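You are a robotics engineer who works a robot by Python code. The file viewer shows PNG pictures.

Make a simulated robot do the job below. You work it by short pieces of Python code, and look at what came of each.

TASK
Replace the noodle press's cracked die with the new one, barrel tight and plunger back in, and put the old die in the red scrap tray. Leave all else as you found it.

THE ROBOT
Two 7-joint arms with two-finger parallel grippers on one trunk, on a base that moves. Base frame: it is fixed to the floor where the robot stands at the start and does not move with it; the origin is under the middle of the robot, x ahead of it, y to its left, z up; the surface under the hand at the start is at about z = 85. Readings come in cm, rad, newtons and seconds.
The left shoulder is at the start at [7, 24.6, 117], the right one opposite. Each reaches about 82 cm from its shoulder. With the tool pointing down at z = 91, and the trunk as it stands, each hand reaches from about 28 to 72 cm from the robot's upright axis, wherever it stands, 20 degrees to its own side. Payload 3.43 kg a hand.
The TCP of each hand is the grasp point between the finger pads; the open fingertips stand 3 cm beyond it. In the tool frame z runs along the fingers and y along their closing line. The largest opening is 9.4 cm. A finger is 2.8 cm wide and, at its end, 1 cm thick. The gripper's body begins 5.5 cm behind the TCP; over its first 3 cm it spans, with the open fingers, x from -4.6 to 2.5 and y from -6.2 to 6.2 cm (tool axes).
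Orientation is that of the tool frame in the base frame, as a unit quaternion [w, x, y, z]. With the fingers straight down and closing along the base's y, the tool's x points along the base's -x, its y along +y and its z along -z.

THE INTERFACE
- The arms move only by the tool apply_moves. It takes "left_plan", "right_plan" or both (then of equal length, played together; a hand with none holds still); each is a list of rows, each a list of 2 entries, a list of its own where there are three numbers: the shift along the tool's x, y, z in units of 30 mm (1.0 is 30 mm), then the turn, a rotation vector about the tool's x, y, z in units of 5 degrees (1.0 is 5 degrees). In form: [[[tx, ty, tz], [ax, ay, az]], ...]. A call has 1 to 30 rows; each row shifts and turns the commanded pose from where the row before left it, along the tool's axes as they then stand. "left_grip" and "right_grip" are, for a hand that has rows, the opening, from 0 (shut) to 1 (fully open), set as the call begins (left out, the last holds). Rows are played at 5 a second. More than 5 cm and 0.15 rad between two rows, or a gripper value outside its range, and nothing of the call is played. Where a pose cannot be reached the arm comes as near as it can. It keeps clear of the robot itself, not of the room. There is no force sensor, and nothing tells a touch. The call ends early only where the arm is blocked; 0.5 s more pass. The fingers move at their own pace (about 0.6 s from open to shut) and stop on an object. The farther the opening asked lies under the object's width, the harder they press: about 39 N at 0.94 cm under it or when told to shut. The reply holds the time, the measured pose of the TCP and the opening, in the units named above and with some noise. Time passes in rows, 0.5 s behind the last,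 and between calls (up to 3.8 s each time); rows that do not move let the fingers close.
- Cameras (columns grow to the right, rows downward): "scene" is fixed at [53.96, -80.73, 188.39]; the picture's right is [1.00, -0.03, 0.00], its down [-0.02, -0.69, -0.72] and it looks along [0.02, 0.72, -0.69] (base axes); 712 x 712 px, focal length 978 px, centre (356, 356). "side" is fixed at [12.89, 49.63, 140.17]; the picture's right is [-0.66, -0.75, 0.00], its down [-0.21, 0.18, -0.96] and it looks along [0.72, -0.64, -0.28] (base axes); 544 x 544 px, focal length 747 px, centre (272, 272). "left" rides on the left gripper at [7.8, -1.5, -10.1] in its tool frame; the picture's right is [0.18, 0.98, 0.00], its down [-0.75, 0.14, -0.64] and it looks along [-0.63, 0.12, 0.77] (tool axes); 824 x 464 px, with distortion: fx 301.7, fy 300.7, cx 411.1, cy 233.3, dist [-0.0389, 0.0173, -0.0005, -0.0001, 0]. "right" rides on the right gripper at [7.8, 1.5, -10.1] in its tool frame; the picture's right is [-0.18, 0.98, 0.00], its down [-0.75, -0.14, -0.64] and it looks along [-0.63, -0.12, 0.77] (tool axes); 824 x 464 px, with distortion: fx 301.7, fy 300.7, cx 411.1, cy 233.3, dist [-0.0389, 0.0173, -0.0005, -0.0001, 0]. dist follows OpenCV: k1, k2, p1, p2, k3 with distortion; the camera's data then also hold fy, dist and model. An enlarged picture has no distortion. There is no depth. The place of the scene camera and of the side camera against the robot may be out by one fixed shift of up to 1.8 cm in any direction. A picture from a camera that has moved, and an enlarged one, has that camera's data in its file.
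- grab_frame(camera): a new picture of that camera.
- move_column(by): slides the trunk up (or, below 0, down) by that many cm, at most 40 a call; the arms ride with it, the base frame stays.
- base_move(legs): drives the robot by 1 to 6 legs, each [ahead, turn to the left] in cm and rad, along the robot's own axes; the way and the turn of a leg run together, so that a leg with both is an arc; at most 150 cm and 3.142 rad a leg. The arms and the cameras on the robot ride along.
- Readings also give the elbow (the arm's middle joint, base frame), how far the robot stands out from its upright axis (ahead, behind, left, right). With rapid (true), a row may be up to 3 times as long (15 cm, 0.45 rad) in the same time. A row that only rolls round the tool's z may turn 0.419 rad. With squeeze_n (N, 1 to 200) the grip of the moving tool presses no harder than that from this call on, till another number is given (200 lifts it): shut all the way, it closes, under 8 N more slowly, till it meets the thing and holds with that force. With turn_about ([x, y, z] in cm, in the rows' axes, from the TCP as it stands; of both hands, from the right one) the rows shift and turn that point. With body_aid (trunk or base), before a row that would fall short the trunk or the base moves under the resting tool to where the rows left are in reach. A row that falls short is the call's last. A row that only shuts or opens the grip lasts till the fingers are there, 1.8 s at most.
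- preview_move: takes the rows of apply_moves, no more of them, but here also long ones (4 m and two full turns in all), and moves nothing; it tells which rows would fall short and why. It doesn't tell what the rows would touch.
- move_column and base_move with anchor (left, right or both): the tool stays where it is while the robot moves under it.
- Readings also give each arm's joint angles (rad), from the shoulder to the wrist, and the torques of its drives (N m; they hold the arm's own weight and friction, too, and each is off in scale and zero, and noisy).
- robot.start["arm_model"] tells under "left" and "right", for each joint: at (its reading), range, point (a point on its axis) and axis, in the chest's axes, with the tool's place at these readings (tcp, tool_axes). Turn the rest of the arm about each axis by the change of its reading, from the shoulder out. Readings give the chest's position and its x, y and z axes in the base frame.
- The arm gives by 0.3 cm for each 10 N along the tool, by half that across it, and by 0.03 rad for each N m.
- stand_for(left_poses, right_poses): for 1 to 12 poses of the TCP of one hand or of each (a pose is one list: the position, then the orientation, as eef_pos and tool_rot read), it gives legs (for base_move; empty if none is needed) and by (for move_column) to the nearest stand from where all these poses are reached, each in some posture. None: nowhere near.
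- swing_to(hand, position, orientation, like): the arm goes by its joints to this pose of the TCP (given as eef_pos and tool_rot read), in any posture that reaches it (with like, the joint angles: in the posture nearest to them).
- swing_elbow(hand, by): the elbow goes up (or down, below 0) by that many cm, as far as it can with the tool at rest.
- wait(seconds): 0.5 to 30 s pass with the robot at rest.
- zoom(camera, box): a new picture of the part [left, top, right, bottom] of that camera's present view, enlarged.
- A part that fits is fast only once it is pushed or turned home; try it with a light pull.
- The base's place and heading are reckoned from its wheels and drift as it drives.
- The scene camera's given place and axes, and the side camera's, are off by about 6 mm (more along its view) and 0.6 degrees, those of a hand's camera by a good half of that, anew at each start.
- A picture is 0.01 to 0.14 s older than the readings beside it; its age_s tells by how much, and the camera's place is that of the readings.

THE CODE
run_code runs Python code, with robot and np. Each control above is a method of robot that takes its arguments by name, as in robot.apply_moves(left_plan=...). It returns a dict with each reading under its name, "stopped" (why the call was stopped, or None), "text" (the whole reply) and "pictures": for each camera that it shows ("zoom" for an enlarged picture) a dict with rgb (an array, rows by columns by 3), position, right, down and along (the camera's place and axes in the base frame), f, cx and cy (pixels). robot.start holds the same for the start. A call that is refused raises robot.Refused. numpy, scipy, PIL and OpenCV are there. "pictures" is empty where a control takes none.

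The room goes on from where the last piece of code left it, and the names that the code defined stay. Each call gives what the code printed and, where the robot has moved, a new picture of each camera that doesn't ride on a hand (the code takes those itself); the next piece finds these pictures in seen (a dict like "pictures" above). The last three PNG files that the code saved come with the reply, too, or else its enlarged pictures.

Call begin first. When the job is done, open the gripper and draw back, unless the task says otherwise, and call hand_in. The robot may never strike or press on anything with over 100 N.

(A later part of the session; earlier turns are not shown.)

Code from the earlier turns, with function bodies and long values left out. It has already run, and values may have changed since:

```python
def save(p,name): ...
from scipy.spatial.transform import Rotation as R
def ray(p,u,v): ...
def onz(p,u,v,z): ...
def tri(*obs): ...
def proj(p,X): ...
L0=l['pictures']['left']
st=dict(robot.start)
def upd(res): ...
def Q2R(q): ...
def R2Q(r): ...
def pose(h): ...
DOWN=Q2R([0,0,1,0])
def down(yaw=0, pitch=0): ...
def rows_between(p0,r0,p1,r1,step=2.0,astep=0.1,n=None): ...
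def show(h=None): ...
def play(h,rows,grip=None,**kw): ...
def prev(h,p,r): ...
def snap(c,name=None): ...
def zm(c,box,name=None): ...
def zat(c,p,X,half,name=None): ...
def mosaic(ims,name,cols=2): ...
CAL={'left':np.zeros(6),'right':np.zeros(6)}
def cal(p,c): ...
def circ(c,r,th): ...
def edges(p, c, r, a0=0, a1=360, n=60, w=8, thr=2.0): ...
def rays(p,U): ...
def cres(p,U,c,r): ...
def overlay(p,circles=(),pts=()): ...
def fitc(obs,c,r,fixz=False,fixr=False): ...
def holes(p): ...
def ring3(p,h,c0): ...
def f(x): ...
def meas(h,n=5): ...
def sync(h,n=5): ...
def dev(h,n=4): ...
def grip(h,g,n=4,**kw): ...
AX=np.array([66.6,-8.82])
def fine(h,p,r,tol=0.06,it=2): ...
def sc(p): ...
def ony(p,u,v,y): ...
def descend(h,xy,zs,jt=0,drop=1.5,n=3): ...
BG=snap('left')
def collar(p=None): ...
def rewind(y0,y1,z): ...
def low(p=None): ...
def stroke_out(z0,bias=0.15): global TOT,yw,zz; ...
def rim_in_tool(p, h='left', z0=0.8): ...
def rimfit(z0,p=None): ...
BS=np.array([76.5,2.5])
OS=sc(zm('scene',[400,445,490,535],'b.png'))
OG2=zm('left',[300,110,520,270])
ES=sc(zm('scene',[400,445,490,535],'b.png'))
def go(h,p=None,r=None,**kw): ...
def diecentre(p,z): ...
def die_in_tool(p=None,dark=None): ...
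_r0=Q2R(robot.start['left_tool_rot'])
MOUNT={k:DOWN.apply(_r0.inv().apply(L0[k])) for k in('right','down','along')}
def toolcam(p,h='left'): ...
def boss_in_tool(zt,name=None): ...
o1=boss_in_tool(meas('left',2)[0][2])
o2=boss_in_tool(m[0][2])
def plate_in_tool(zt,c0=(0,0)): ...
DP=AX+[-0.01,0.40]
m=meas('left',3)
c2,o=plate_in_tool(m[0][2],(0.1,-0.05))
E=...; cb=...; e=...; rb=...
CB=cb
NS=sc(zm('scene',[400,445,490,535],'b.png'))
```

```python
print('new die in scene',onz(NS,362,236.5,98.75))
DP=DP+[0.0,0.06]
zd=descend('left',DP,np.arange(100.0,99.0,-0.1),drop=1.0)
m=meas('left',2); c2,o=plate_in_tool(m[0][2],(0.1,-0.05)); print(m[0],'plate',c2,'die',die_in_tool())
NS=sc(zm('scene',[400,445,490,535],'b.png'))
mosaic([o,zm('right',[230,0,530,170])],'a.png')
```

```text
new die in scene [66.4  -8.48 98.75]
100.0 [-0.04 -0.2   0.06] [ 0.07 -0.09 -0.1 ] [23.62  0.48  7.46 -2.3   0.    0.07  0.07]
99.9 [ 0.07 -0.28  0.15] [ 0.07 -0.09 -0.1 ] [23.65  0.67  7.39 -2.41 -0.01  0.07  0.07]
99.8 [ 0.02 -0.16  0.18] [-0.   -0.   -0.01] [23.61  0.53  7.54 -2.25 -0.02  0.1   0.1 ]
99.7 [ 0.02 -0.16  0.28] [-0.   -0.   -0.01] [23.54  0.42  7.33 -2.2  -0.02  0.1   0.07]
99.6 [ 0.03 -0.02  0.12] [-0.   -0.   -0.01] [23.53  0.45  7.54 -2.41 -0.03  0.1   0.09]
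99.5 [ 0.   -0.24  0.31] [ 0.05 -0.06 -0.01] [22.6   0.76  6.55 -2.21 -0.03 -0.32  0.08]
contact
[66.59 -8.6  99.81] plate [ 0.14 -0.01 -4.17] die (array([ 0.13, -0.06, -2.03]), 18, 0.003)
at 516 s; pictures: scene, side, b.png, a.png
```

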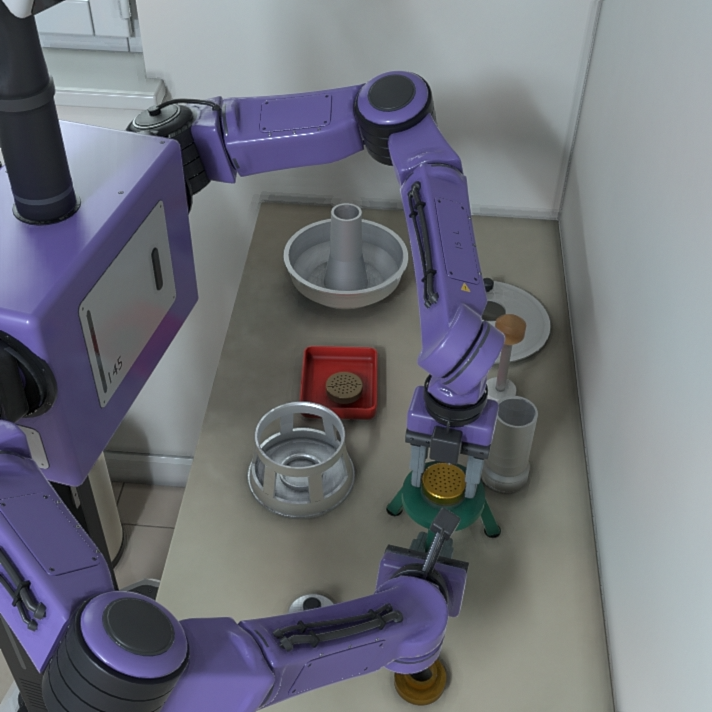

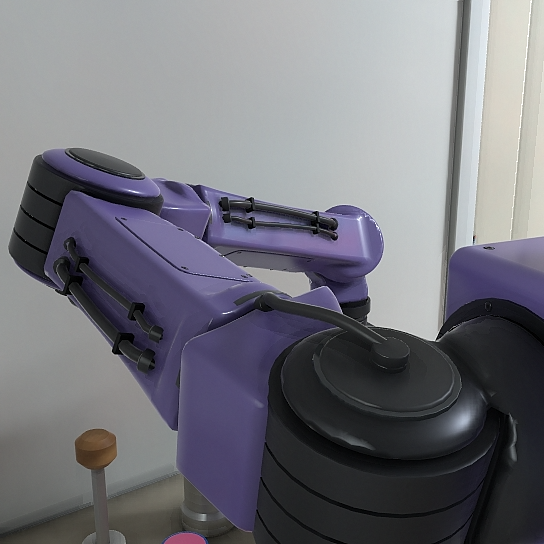

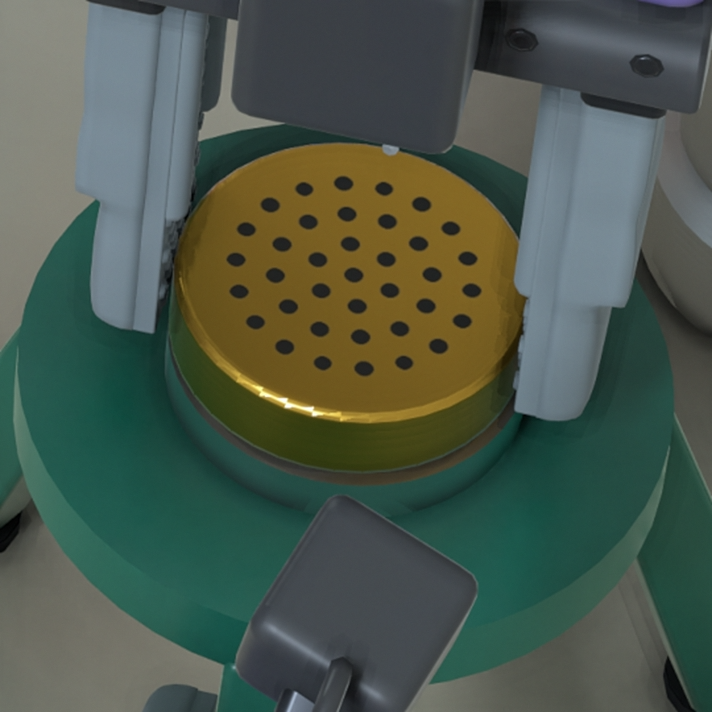

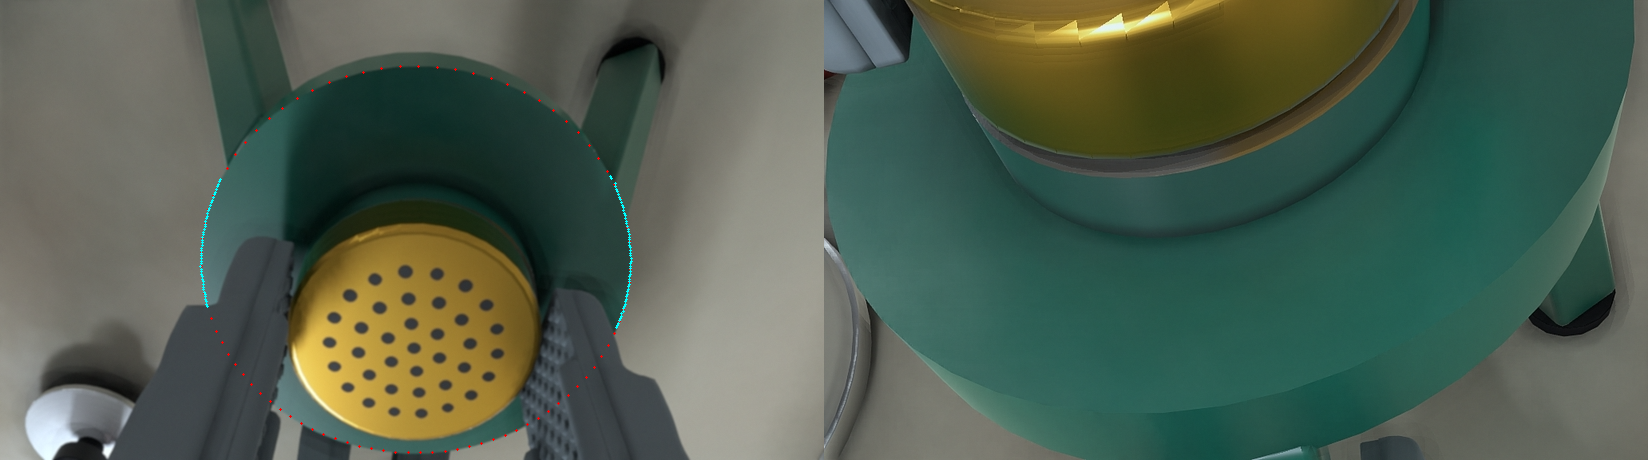

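```python
grip('left',0.62,4); grip('left',0.74,3)
m=meas('left',2); c2,o=plate_in_tool(m[0][2],(0.1,-0.05)); print(m[0],st['left_tq'],'plate',c2,'die',die_in_tool())
NS=sc(zm('scene',[400,445,490,535],'b.png'))
mosaic([o,zm('right',[230,0,530,170])],'a.png')
```

```text
[66.62 -8.53 99.78] [21.95  0.41  6.61 -1.92 -0.01  0.08  0.08] plate [ 0.21  0.   -4.16] die (array([ 0.25, -0.02, -2.12]), 18, 0.003)
at 519 s; pictures: scene, side, b.png, a.png
```

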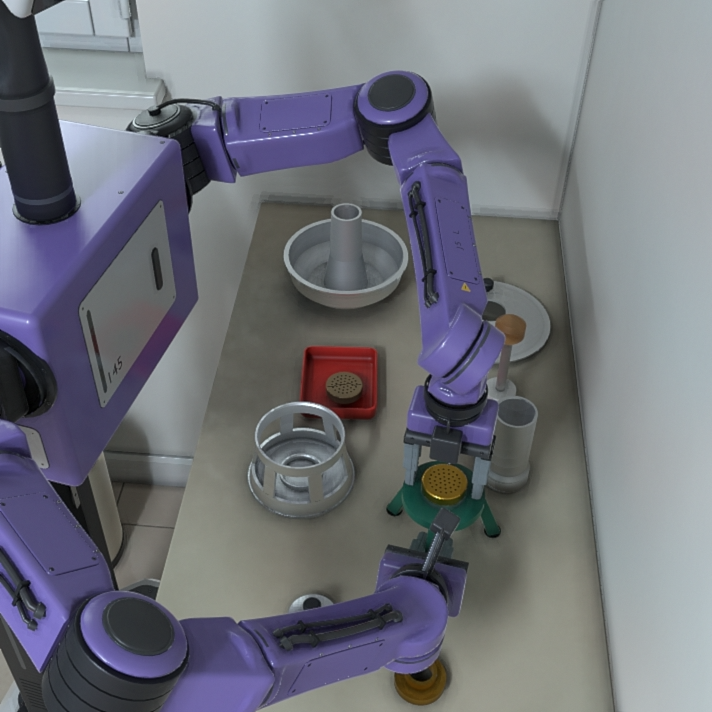

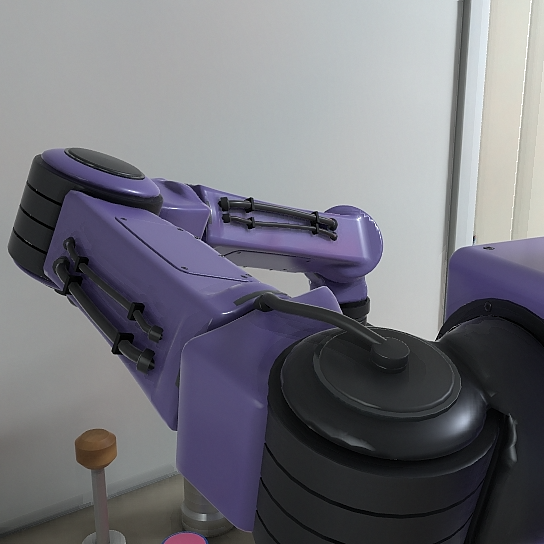

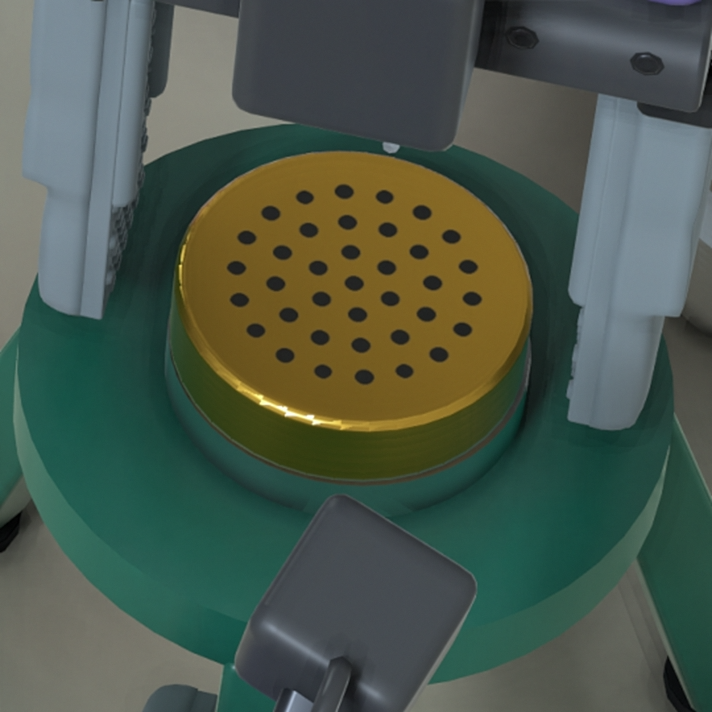

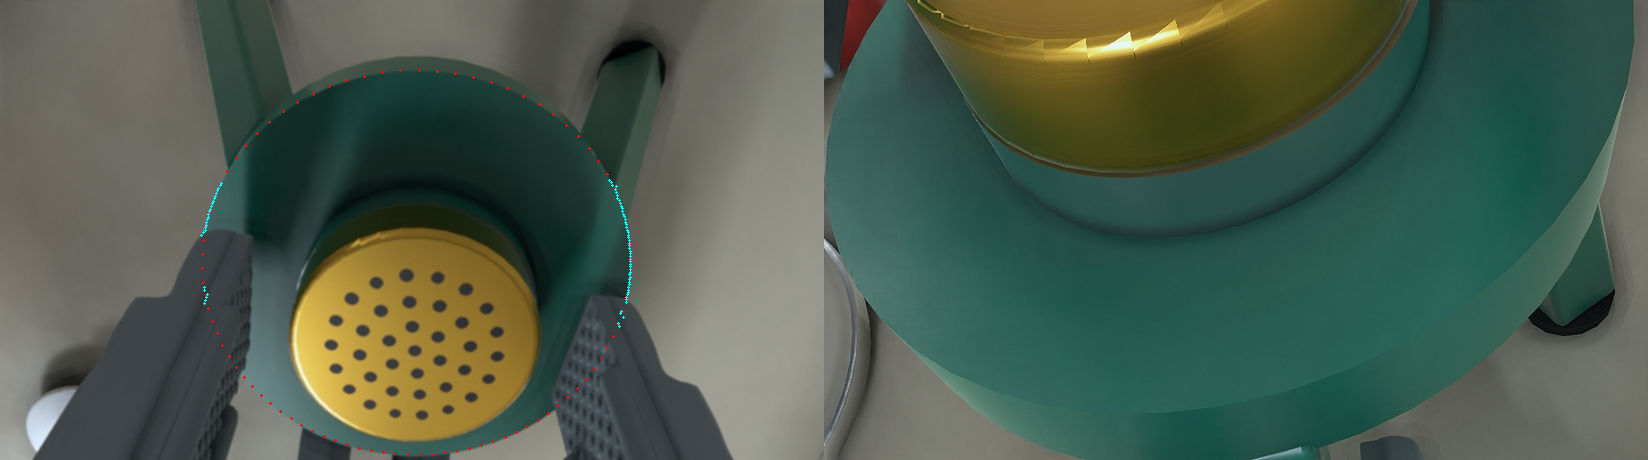

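```python
go('left',[*DP,104],step=0.8,quiet=True); sync('left',2)
go('left',[*DP,108],down(-60),step=1.5,grip=0.85)
go('left',[*BS,106],down(-10),step=1.5)
fine('left',[*BS,102],down(-10),it=1)
p=zm('left',[290,50,530,250]); q=toolcam(p); c=np.array([0.1,-0.1,-4.4]); r=2.78
for w in (14,5):
    E=edges(q,c,r,0,360,n=120,w=w); c,r,e=fitc([(q,E)],c,r,fixr=True)
print('rim in tool',c,e, meas('left',2)[0])
mosaic([overlay(q,[(c,r)],[E]),snap('left')],'a.png')
```

```text
OFF by [-0.03 -0.19 -0.3 ] 0.004
fine left (array([0.06, 0.17, 0.09]), array([-0.11,  0.01, -0.1 ]))
rim in tool [ 0.56  0.09 -5.57] 0.02629209314173009 [ 76.55   2.67 102.09]
at 533 s; pictures: scene, side, a.png
```

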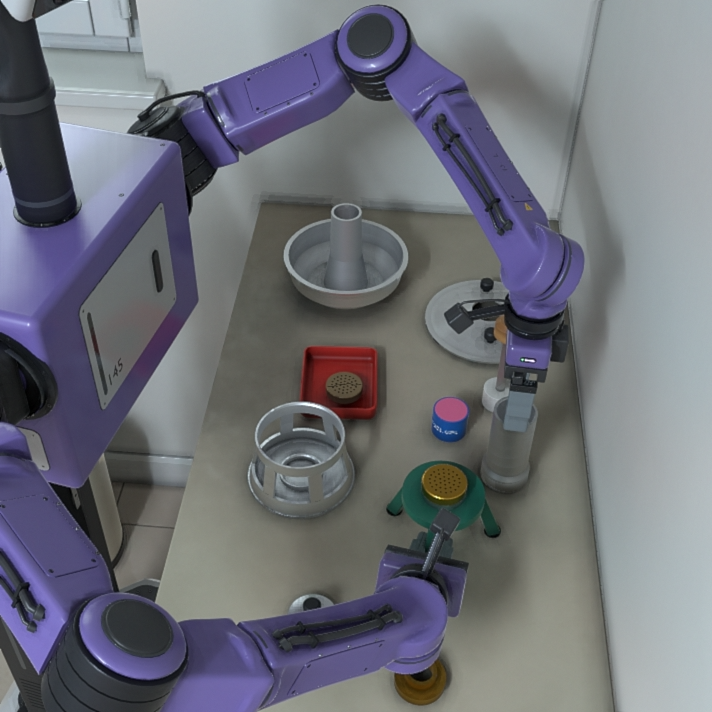

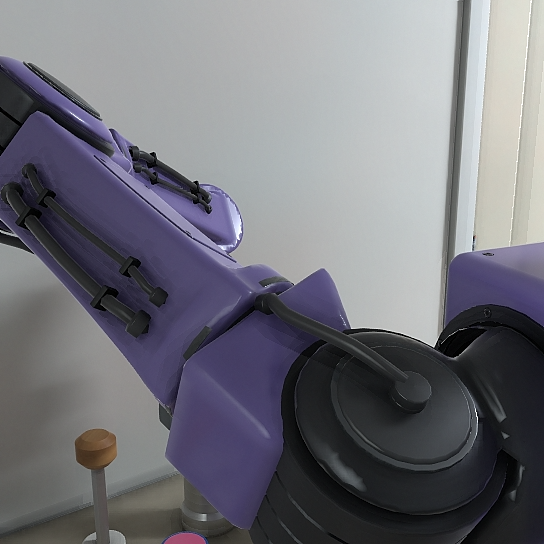

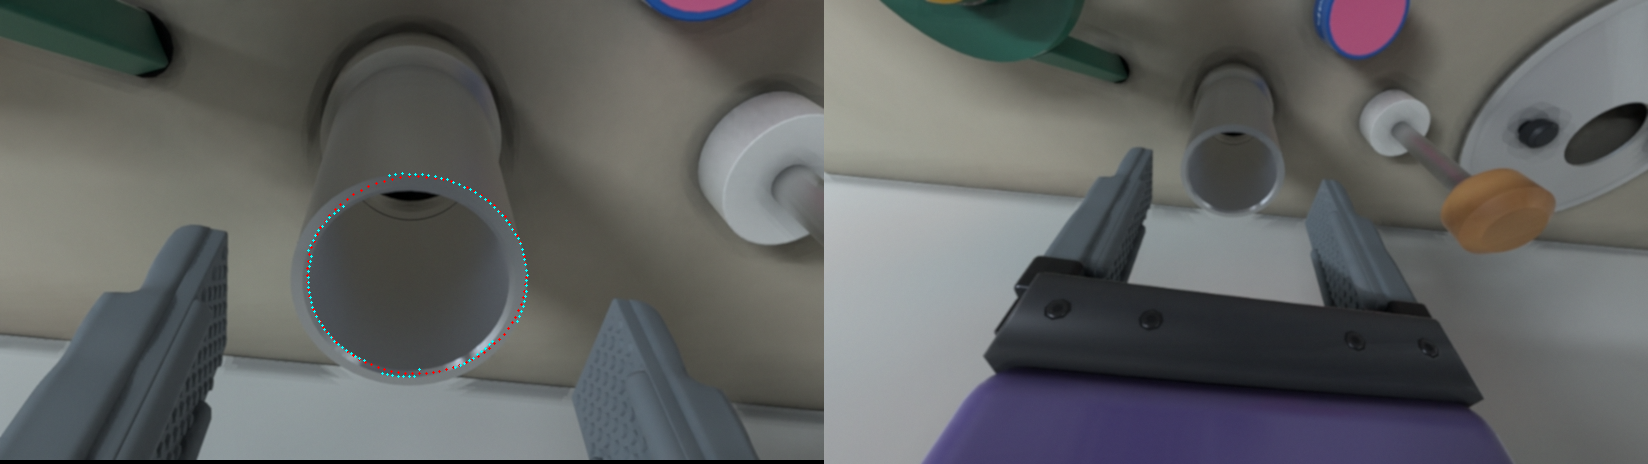

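```python
c,r,e=fitc([(q,np.array([(291,280),(528,277),(412,173),(410,384)],float))],np.array([0,0,-4.4]),2.78,fixr=True); print(c,e)
E=edges(q,c,r,0,360,n=120,w=3.5); c,r,e=fitc([(q,E)],c,r,fixr=True); print(c,e)
def t2b(v,yaw): return R.from_euler('z',yaw,degrees=True).apply([v[0],v[1],0])[:2]
BP=BS+t2b(c[:2]-[0.0,-0.06],-10); print(BP)
zg=102+c[2]-3.2
go('left',[*BP,98],step=1); go('left',[*BP,zg],step=0.8); print(dev('left',2),st['left_tq'],zg)
print(grip('left',0,6,squeeze_n=200)); print(dev('left',2),st['left_tq'])
B1=zm('left',[290,50,530,310])
go('left',[*BP,zg+1.5],step=0.4); print(dev('left',2),st['left_tq'],st['left_width'])
B2=zm('left',[290,50,530,310]); mosaic([B1,B2],'a.png')
```

```text
[ 0.08 -0.17 -4.35] 0.006479758110560008
[ 0.09 -0.2  -4.32] 0.0028402711624027077
[76.57  2.35]
(array([ 0.06,  0.19, -0.05]), array([-0.11,  0.01, -0.1 ])) [23.77  0.01  5.43 -3.33  0.04  0.11  0.05] 94.47591153921391
5.51
(array([ 0.04,  0.19, -0.06]), array([-0.11,  0.01, -0.21])) [23.5  -0.36  5.49 -3.85 -0.1   0.33  0.05]
(array([ 0.14,  0.19, -0.09]), array([ 0.01,  0.11, -0.21])) [26.48 -0.71  6.57 -3.82 -0.03  0.14  0.06] 5.51
at 542 s; pictures: scene, side, a.png
```

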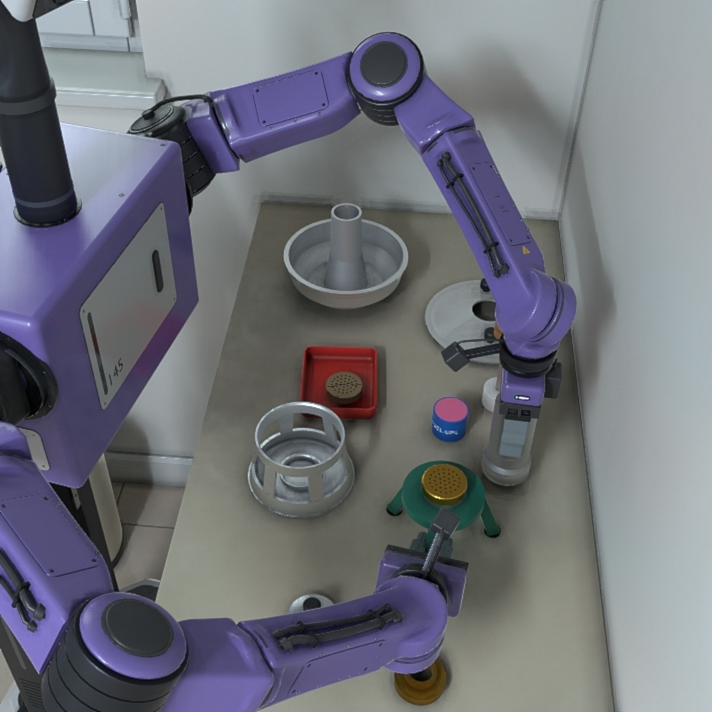

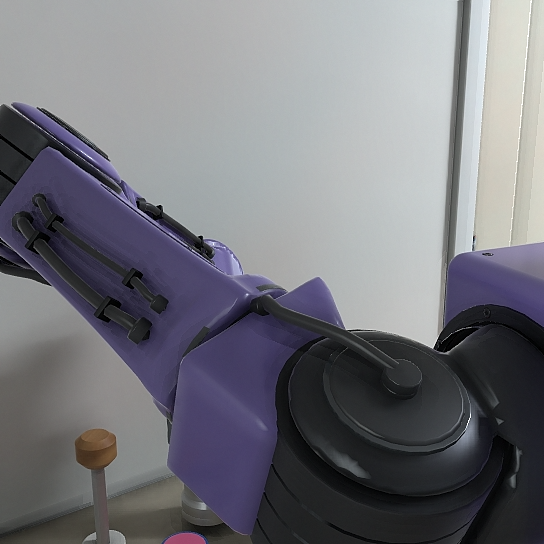

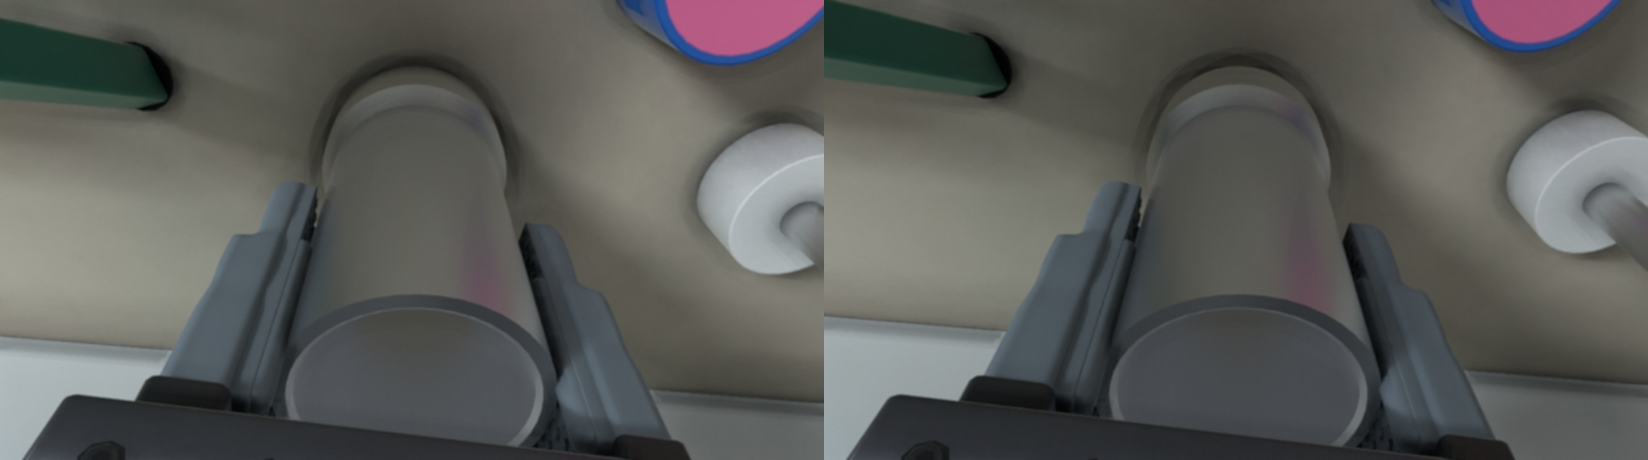

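```python
go('left',[*BP,112],step=1.2)
AX2=np.array([66.55,-8.78])
go('left',[*AX2,112],down(40),step=1.2)
fine('left',[*AX2,109],down(40),it=1); m=meas('left',2); print(m[0],st['left_joint angles'])
def barrel_in_tool(p,zr=3.2):
    q=toolcam(p); c=np.array([0.0,-0.06,zr]); r=2.78
    E=edges(q,c,r,-70,70,w=6); c,r,e=fitc([(q,E)],c,r,fixr=True)
    E=edges(q,c,r,-70,70,w=3); c,r,e=fitc([(q,E)],c,r,fixr=True)
    return c,e,E,q
p=zm('left',[290,50,530,310]); c,e,E,q=barrel_in_tool(p); print('rim',c,e)
c2,o=plate_in_tool(m[0][2]); print('plate',c2)
cB,eB,EB,qB=barrel_in_tool(BG,3.2); print('orig rim',cB,eB)
mosaic([overlay(q,[(c,2.78),([c[0],c[1],c[2]-10.4],3.3)],[E]),o],'a.png'); q=sc(zm('scene',[385,400,515,530],'b.png'))
```

```text
fine left (array([ 0.28, -0.13,  0.12]), array([-0.07, -0.15, -0.01]))
[ 66.83  -8.91 109.12] [2.402, 0.066, 0.749, 1.559, -0.23, -1.293, 2.231]
rim [-0.01 -0.08  3.07] 0.002469753639625205
plate [ -0.09   0.2  -13.38]
orig rim [ 0.08 -0.02  2.88] 0.015172638415569928
at 555 s; pictures: scene, side, a.png, b.png
```

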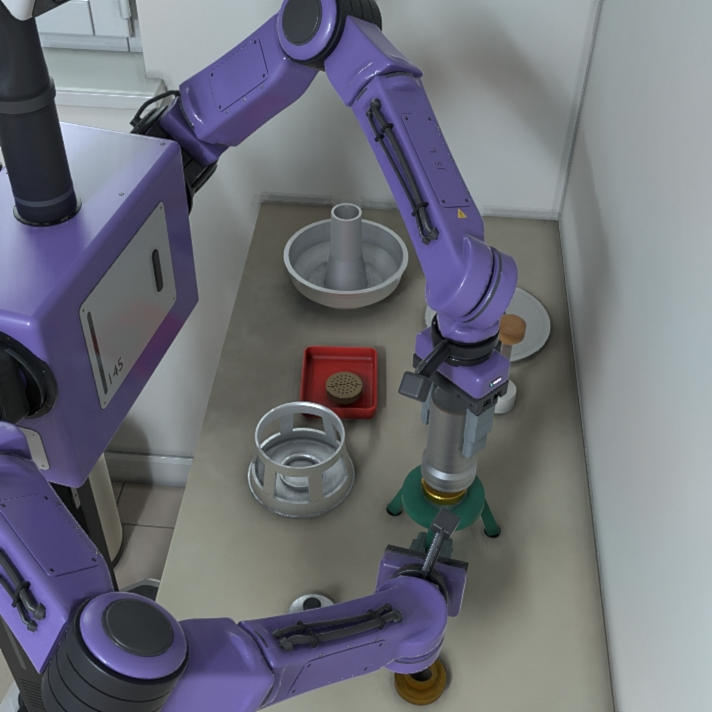

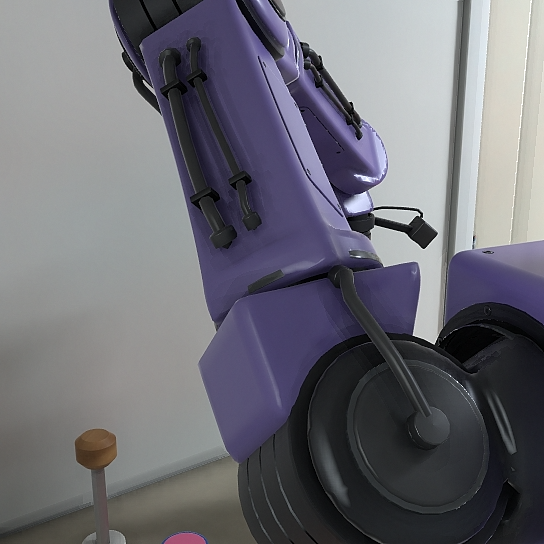

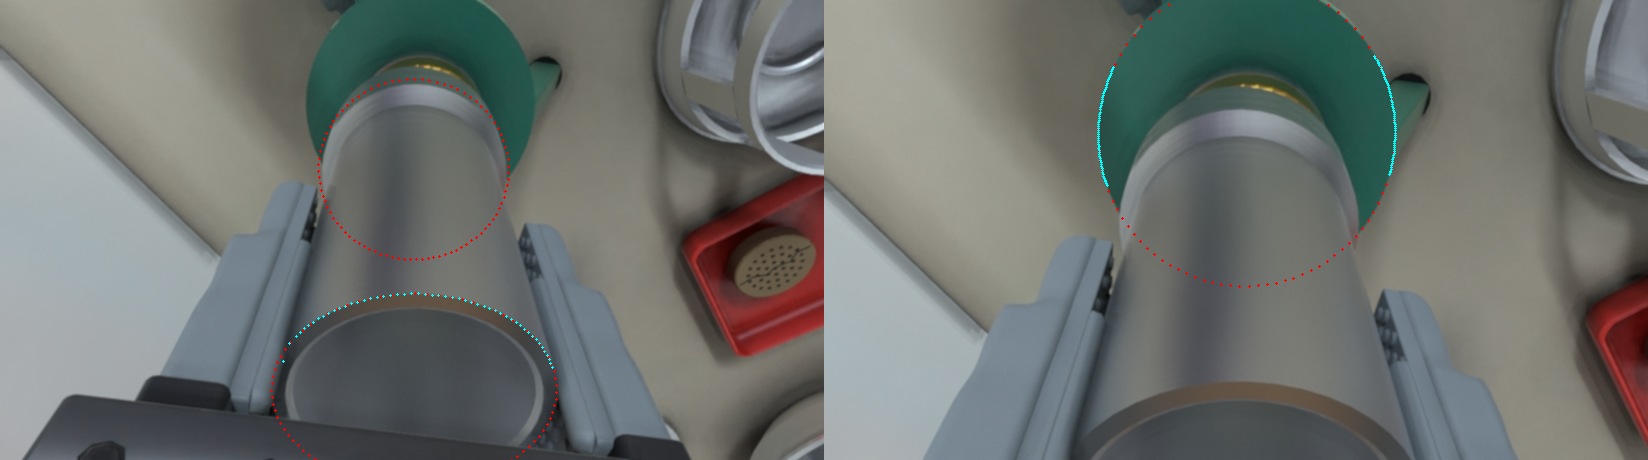

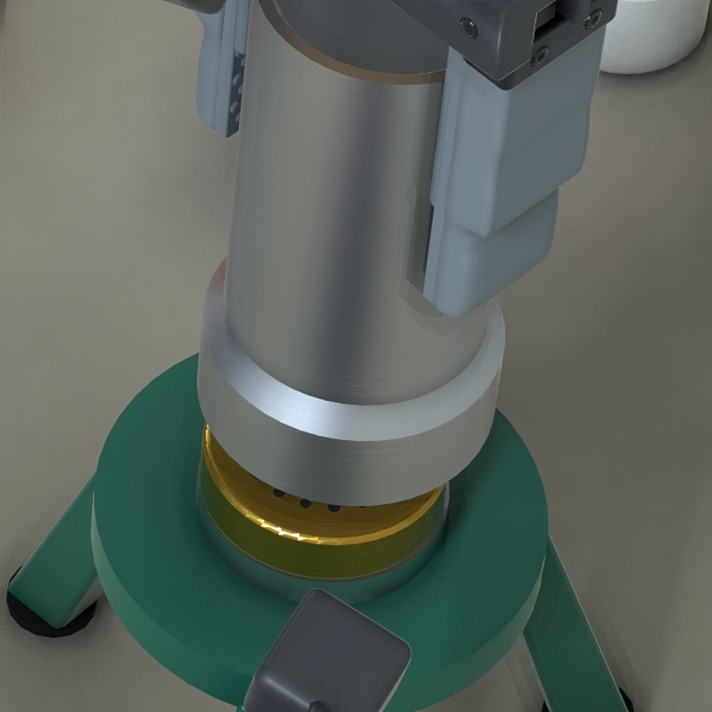

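```python
def collar_in_tool(p,zc,r=3.2,c0=(0,-0.08)):
    q=toolcam(p); c=np.array([c0[0],c0[1],zc])
    for w in (5,3):
        E=edges(q,c,r,-85,85,w=w); c,r,e=fitc([(q,E)],c,r,fixz=True)
    return c,r,e,E,q
cc,rc,e,E,q=collar_in_tool(p,3.07-10.4); print(cc,rc,e)
oo=overlay(q,[(cc,rc)],[E])
AX3=AX2+t2b(c2[:2]-cc[:2],40); print(AX3)
go('left',[*AX3,107.6],step=0.4,quiet=True); m=meas('left',2); print(m[0],st['left_tq'])
c2,o=plate_in_tool(m[0][2]); print('plate',c2)
qs=sc(zm('scene',[385,400,515,530],'b.png'))
mosaic([oo,o,zm('right',[230,0,530,170])],'a.png')
```

```text
[ 0.06 -0.05 -7.33] 3.2255043284716485 0.005953911677683887
[66.28 -8.69]
[ 66.35  -8.78 107.59] [22.98  3.82  4.12 -6.44  0.01  0.12  0.06]
plate [  0.14  -0.09 -12.  ]
at 557 s; pictures: scene, side, b.png, a.png
```

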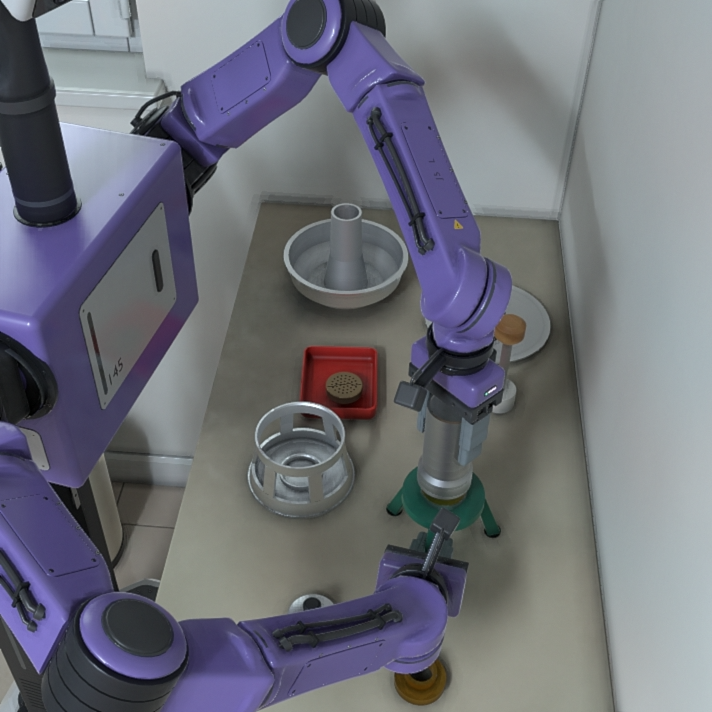

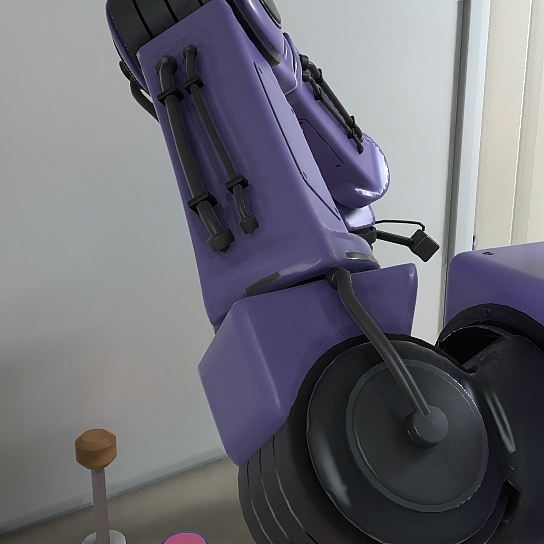

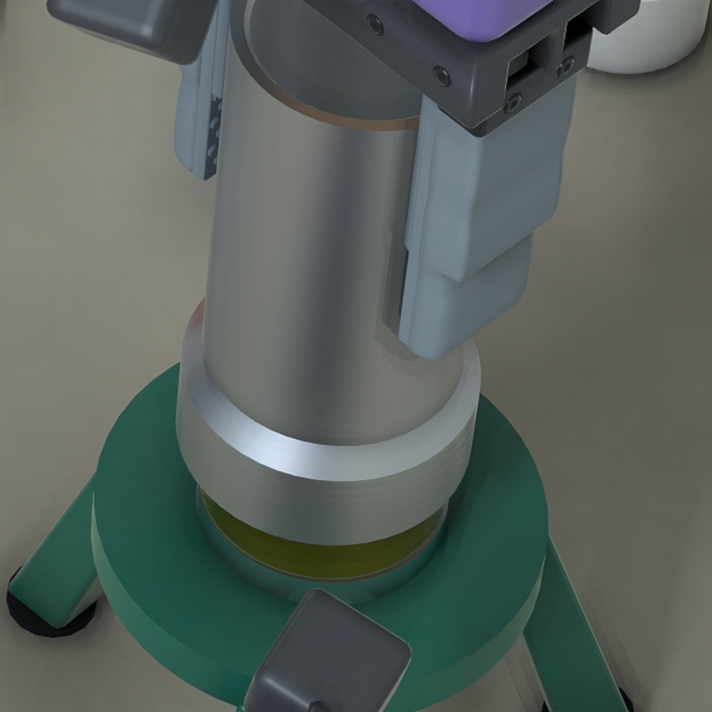

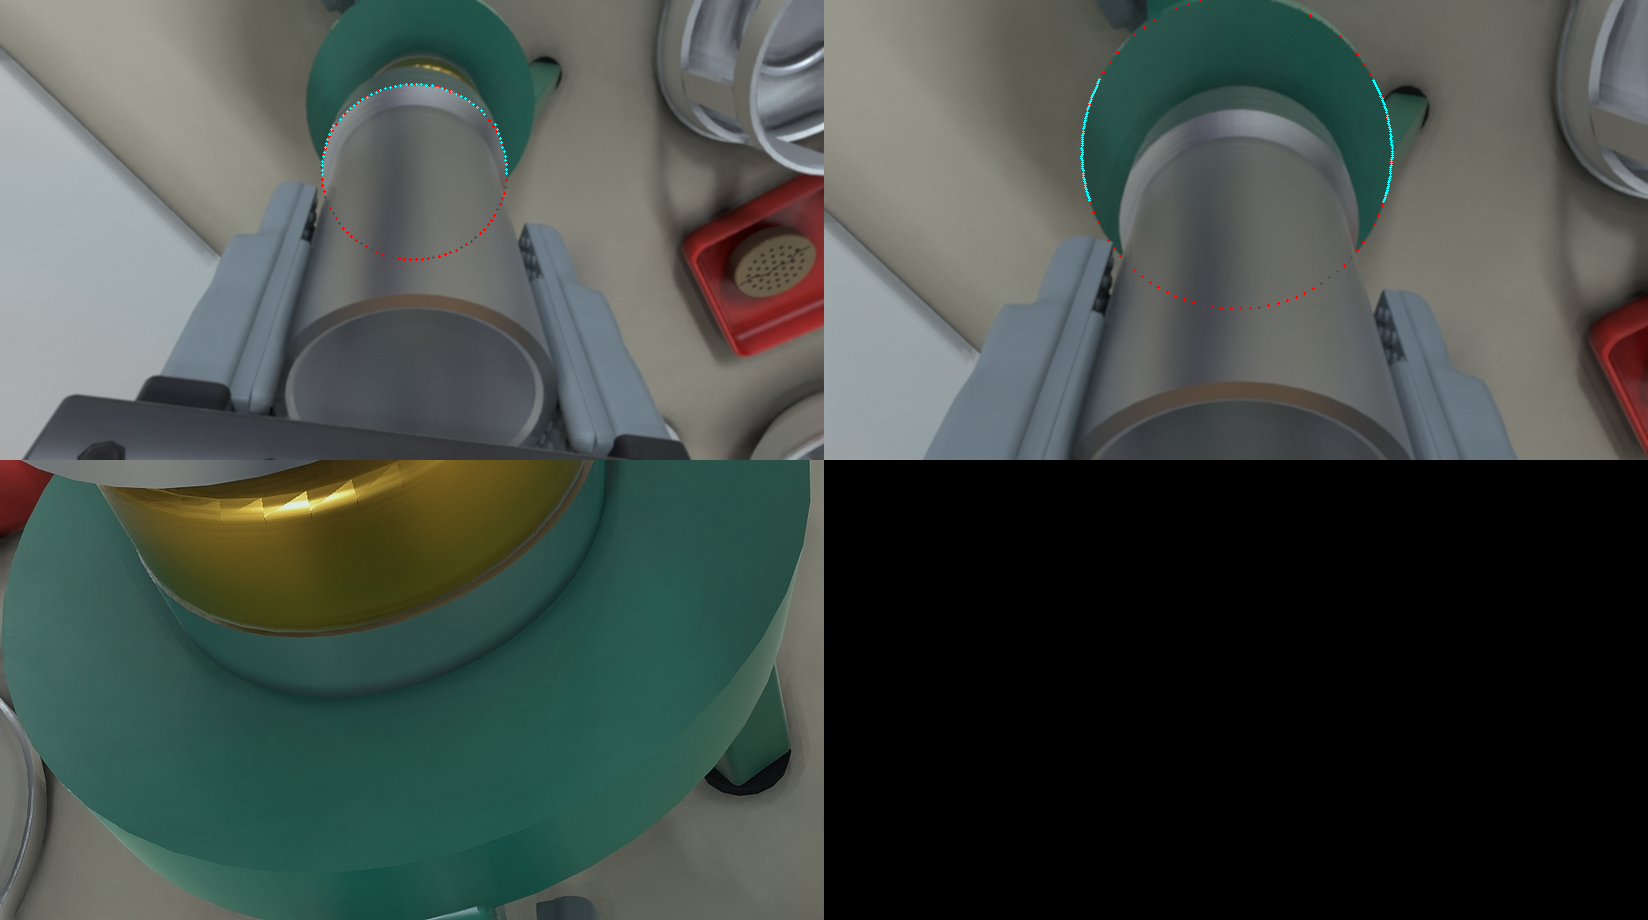

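```python
zc=107.59+3.07-10.4
c=np.array([66.3,-8.66,zc]);r=3.22
for w in (10,4):
    E=edges(qs,c,r,-95,95,w=w); c,r,e=fitc([(qs,E)],c,r,fixz=True)
print('collar in scene',c,r,e,'boss',CB)
AX3=AX3+[0.09,0.02]
zs=descend('left',AX3,np.arange(107.3,105.0,-0.2),drop=1.2,n=2)
print(low(),collar())
mosaic([overlay(qs,[(c,r)],[E]),sc(zm('scene',[385,400,515,530]))],'b.png'); zm('right',[230,0,530,170],'a.png')
```

```text
collar in scene [ 66.28  -8.41 100.26] 3.178664049998145 0.004834907824080581 boss [66.35 -8.66 96.45]
107.3 [ 0.21 -0.1  -0.01] [-0.12 -0.17 -0.01] [22.91  3.97  4.02 -6.32 -0.03  0.1   0.06]
107.1 [ 0.18 -0.28 -0.08] [-0.1  -0.22 -0.01] [22.84  3.83  4.15 -6.18 -0.02  0.18  0.06]
106.9 [ 0.18 -0.08  0.  ] [-0.18 -0.19 -0.01] [22.98  3.85  4.15 -6.54 -0.03  0.12  0.1 ]
106.7 [ 0.19 -0.13  0.12] [-0.18 -0.19 -0.01] [23.05  3.81  4.25 -6.13 -0.02  0.12  0.07]
106.5 [ 0.1  -0.08  0.15] [-0.12 -0.17 -0.01] [23.14  4.    4.15 -6.5   0.01  0.15  0.06]
106.3 [ 0.21 -0.1   0.14] [-0.12 -0.17 -0.01] [23.09  3.94  4.01 -6.6   0.01  0.14  0.07]
106.1 [ 0.22 -0.07  0.04] [-0.18 -0.19 -0.01] [23.14  3.66  4.17 -6.18  0.01  0.12  0.08]
105.9 [ 0.2  -0.04  0.05] [-0.12 -0.17 -0.01] [23.03  3.66  4.18 -6.32 -0.    0.08  0.1 ]
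105.7 [ 0.2  -0.09  0.01] [-0.1  -0.22 -0.01] [23.07  3.8   4.22 -6.38  0.04  0.14  0.07]
105.5 [ 0.22 -0.2   0.1 ] [-0.09  0.09  0.11] [23.52  3.26  4.22 -6.3   0.04  0.3   0.09]
105.3 [ 0.22 -0.19  0.29] [-0.15  0.07 -0.01] [18.92  2.66  2.92 -4.97 -0.18  0.45  0.08]
contact
81.89 0.61
at 575 s; pictures: scene, side, b.png, a.png
```

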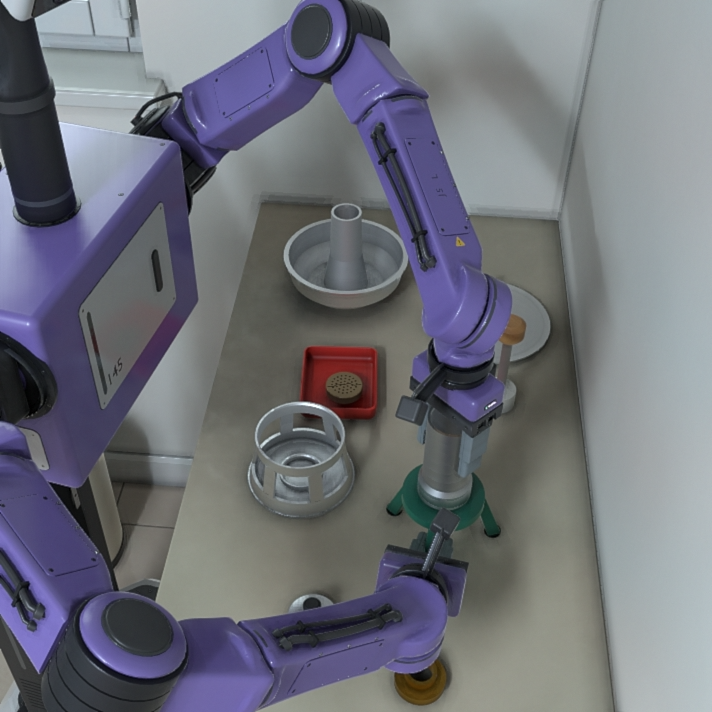

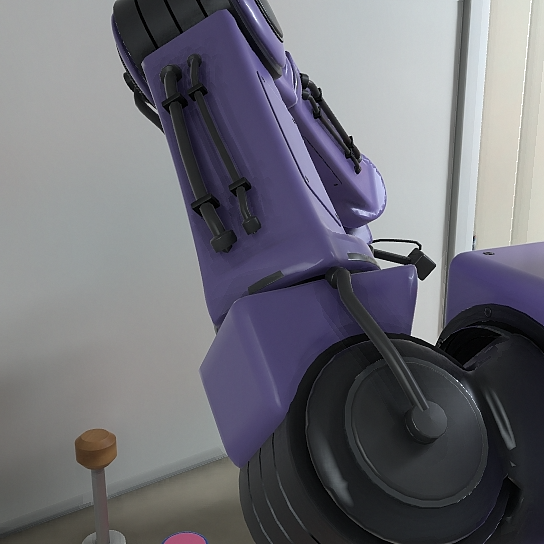

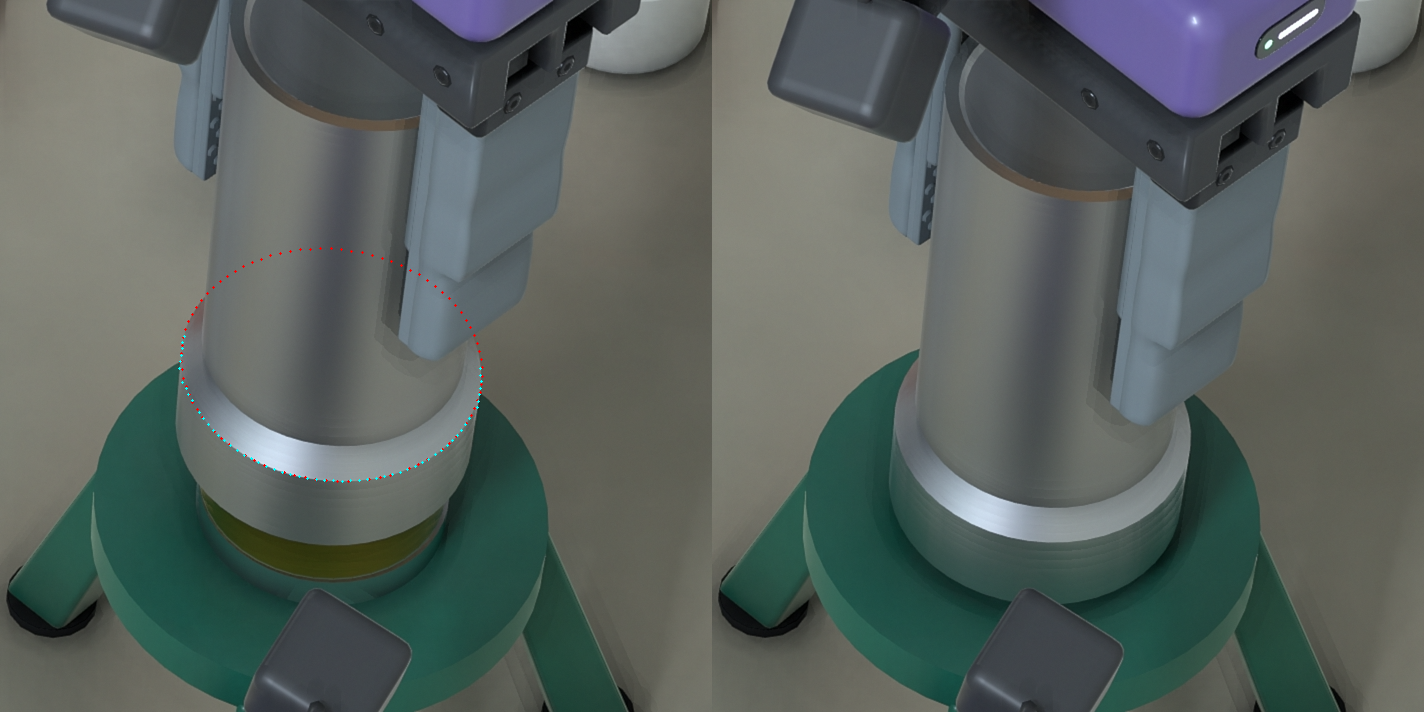

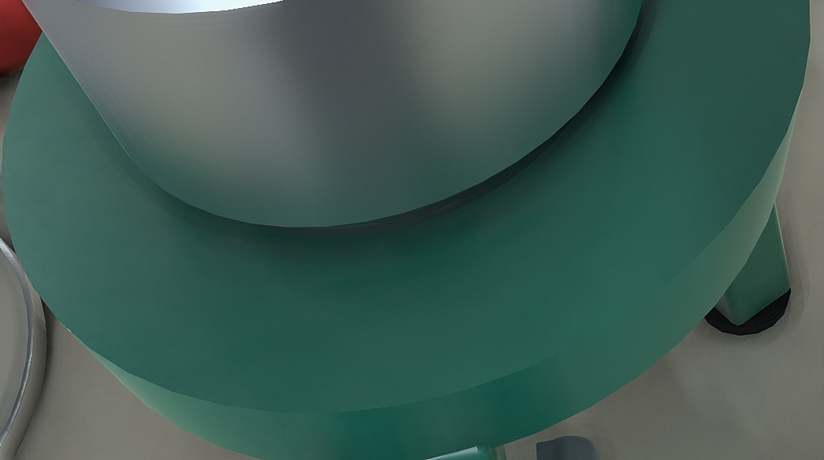

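```python
TIN=0
z0=105.35
for yw in range(20,-201,-20):
    zz=z0-(40-yw)/360*0.3
    go('left',[*AX3,zz],down(yw),astep=0.06,quiet=True); d=dev('left',2); pr=snap('right')
    print(40-yw,round(zz,2),d[0],d[1],st['left_tq'],low(pr),collar(pr),st['left_elbow'][2])
    if np.linalg.norm(d[0])>0.7 or abs(st['left_tq'][6]-0.08)>0.3: break
TIN=40-yw
mosaic([snap('left'),pr],'a.png')
```

```text
20 105.33 [ 0.21 -0.19  0.25] [-0.02  0.11 -0.19] [20.41  2.14  3.38 -4.99 -0.1  -0.04  0.14] 82.14 1.08 138.55
40 105.32 [ 0.21 -0.19  0.24] [ 0.    0.   -0.34] [20.61  2.29  4.44 -4.35 -0.14  0.24  0.1 ] 82.9 1.87 137.49
60 105.3 [ 0.21 -0.19  0.25] [ 0.02  0.11 -0.04] [20.73  1.88  4.78 -4.13 -0.1   0.26  0.08] 83.21 2.55 135.78
80 105.28 [ 0.17 -0.14  0.19] [0.04 0.11 0.23] [23.34  1.73  5.91 -4.17 -0.12  0.1   0.1 ] 83.79 3.31 134.29
100 105.27 [ 0.18 -0.14  0.18] [ 0.03  0.05 -0.08] [23.54  2.06  7.65 -3.58  0.17  0.41  0.02] 84.1 4.49 133.48
120 105.25 [ 0.18 -0.14  0.19] [-0.07 -0.09  0.3 ] [23.3   1.57  6.87 -3.83 -0.21  0.05  0.04] 84.59 5.11 132.12
140 105.23 [ 0.17 -0.15  0.19] [-0.   -0.    0.26] [25.03  0.    8.66 -2.54  0.1   0.93  0.11] 84.99 6.04 130.64
160 105.22 [ 0.27 -0.02  0.19] [-0.06  0.1   0.26] [25.75  1.05  8.5  -3.44 -0.29  0.02  0.06] 85.28 6.77 129.51
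180 105.2 [ 0.26 -0.02  0.2 ] [-0.   -0.   -0.12] [24.55  0.27  8.55 -1.88  0.14  0.28  0.1 ] 85.86 7.6 127.91
200 105.18 [ 0.27 -0.01  0.2 ] [-0.05 -0.07  0.28] [25.22  1.48  9.46 -2.06 -0.56  0.7   0.06] 86.02 8.42 126.53
220 105.17 [ 0.27 -0.01  0.2 ] [-0.11 -0.    0.29] [24.95  0.39  9.08 -0.9   0.16  0.37  0.07] 86.7 9.23 124.97
240 105.15 [ 0.17 -0.02  0.24] [ 0.   -0.   -0.15] [26.08  0.17  8.79 -2.08  0.01 -0.16  0.14] 87.02 9.84 124.0
at 607 s; pictures: scene, side, a.png
```

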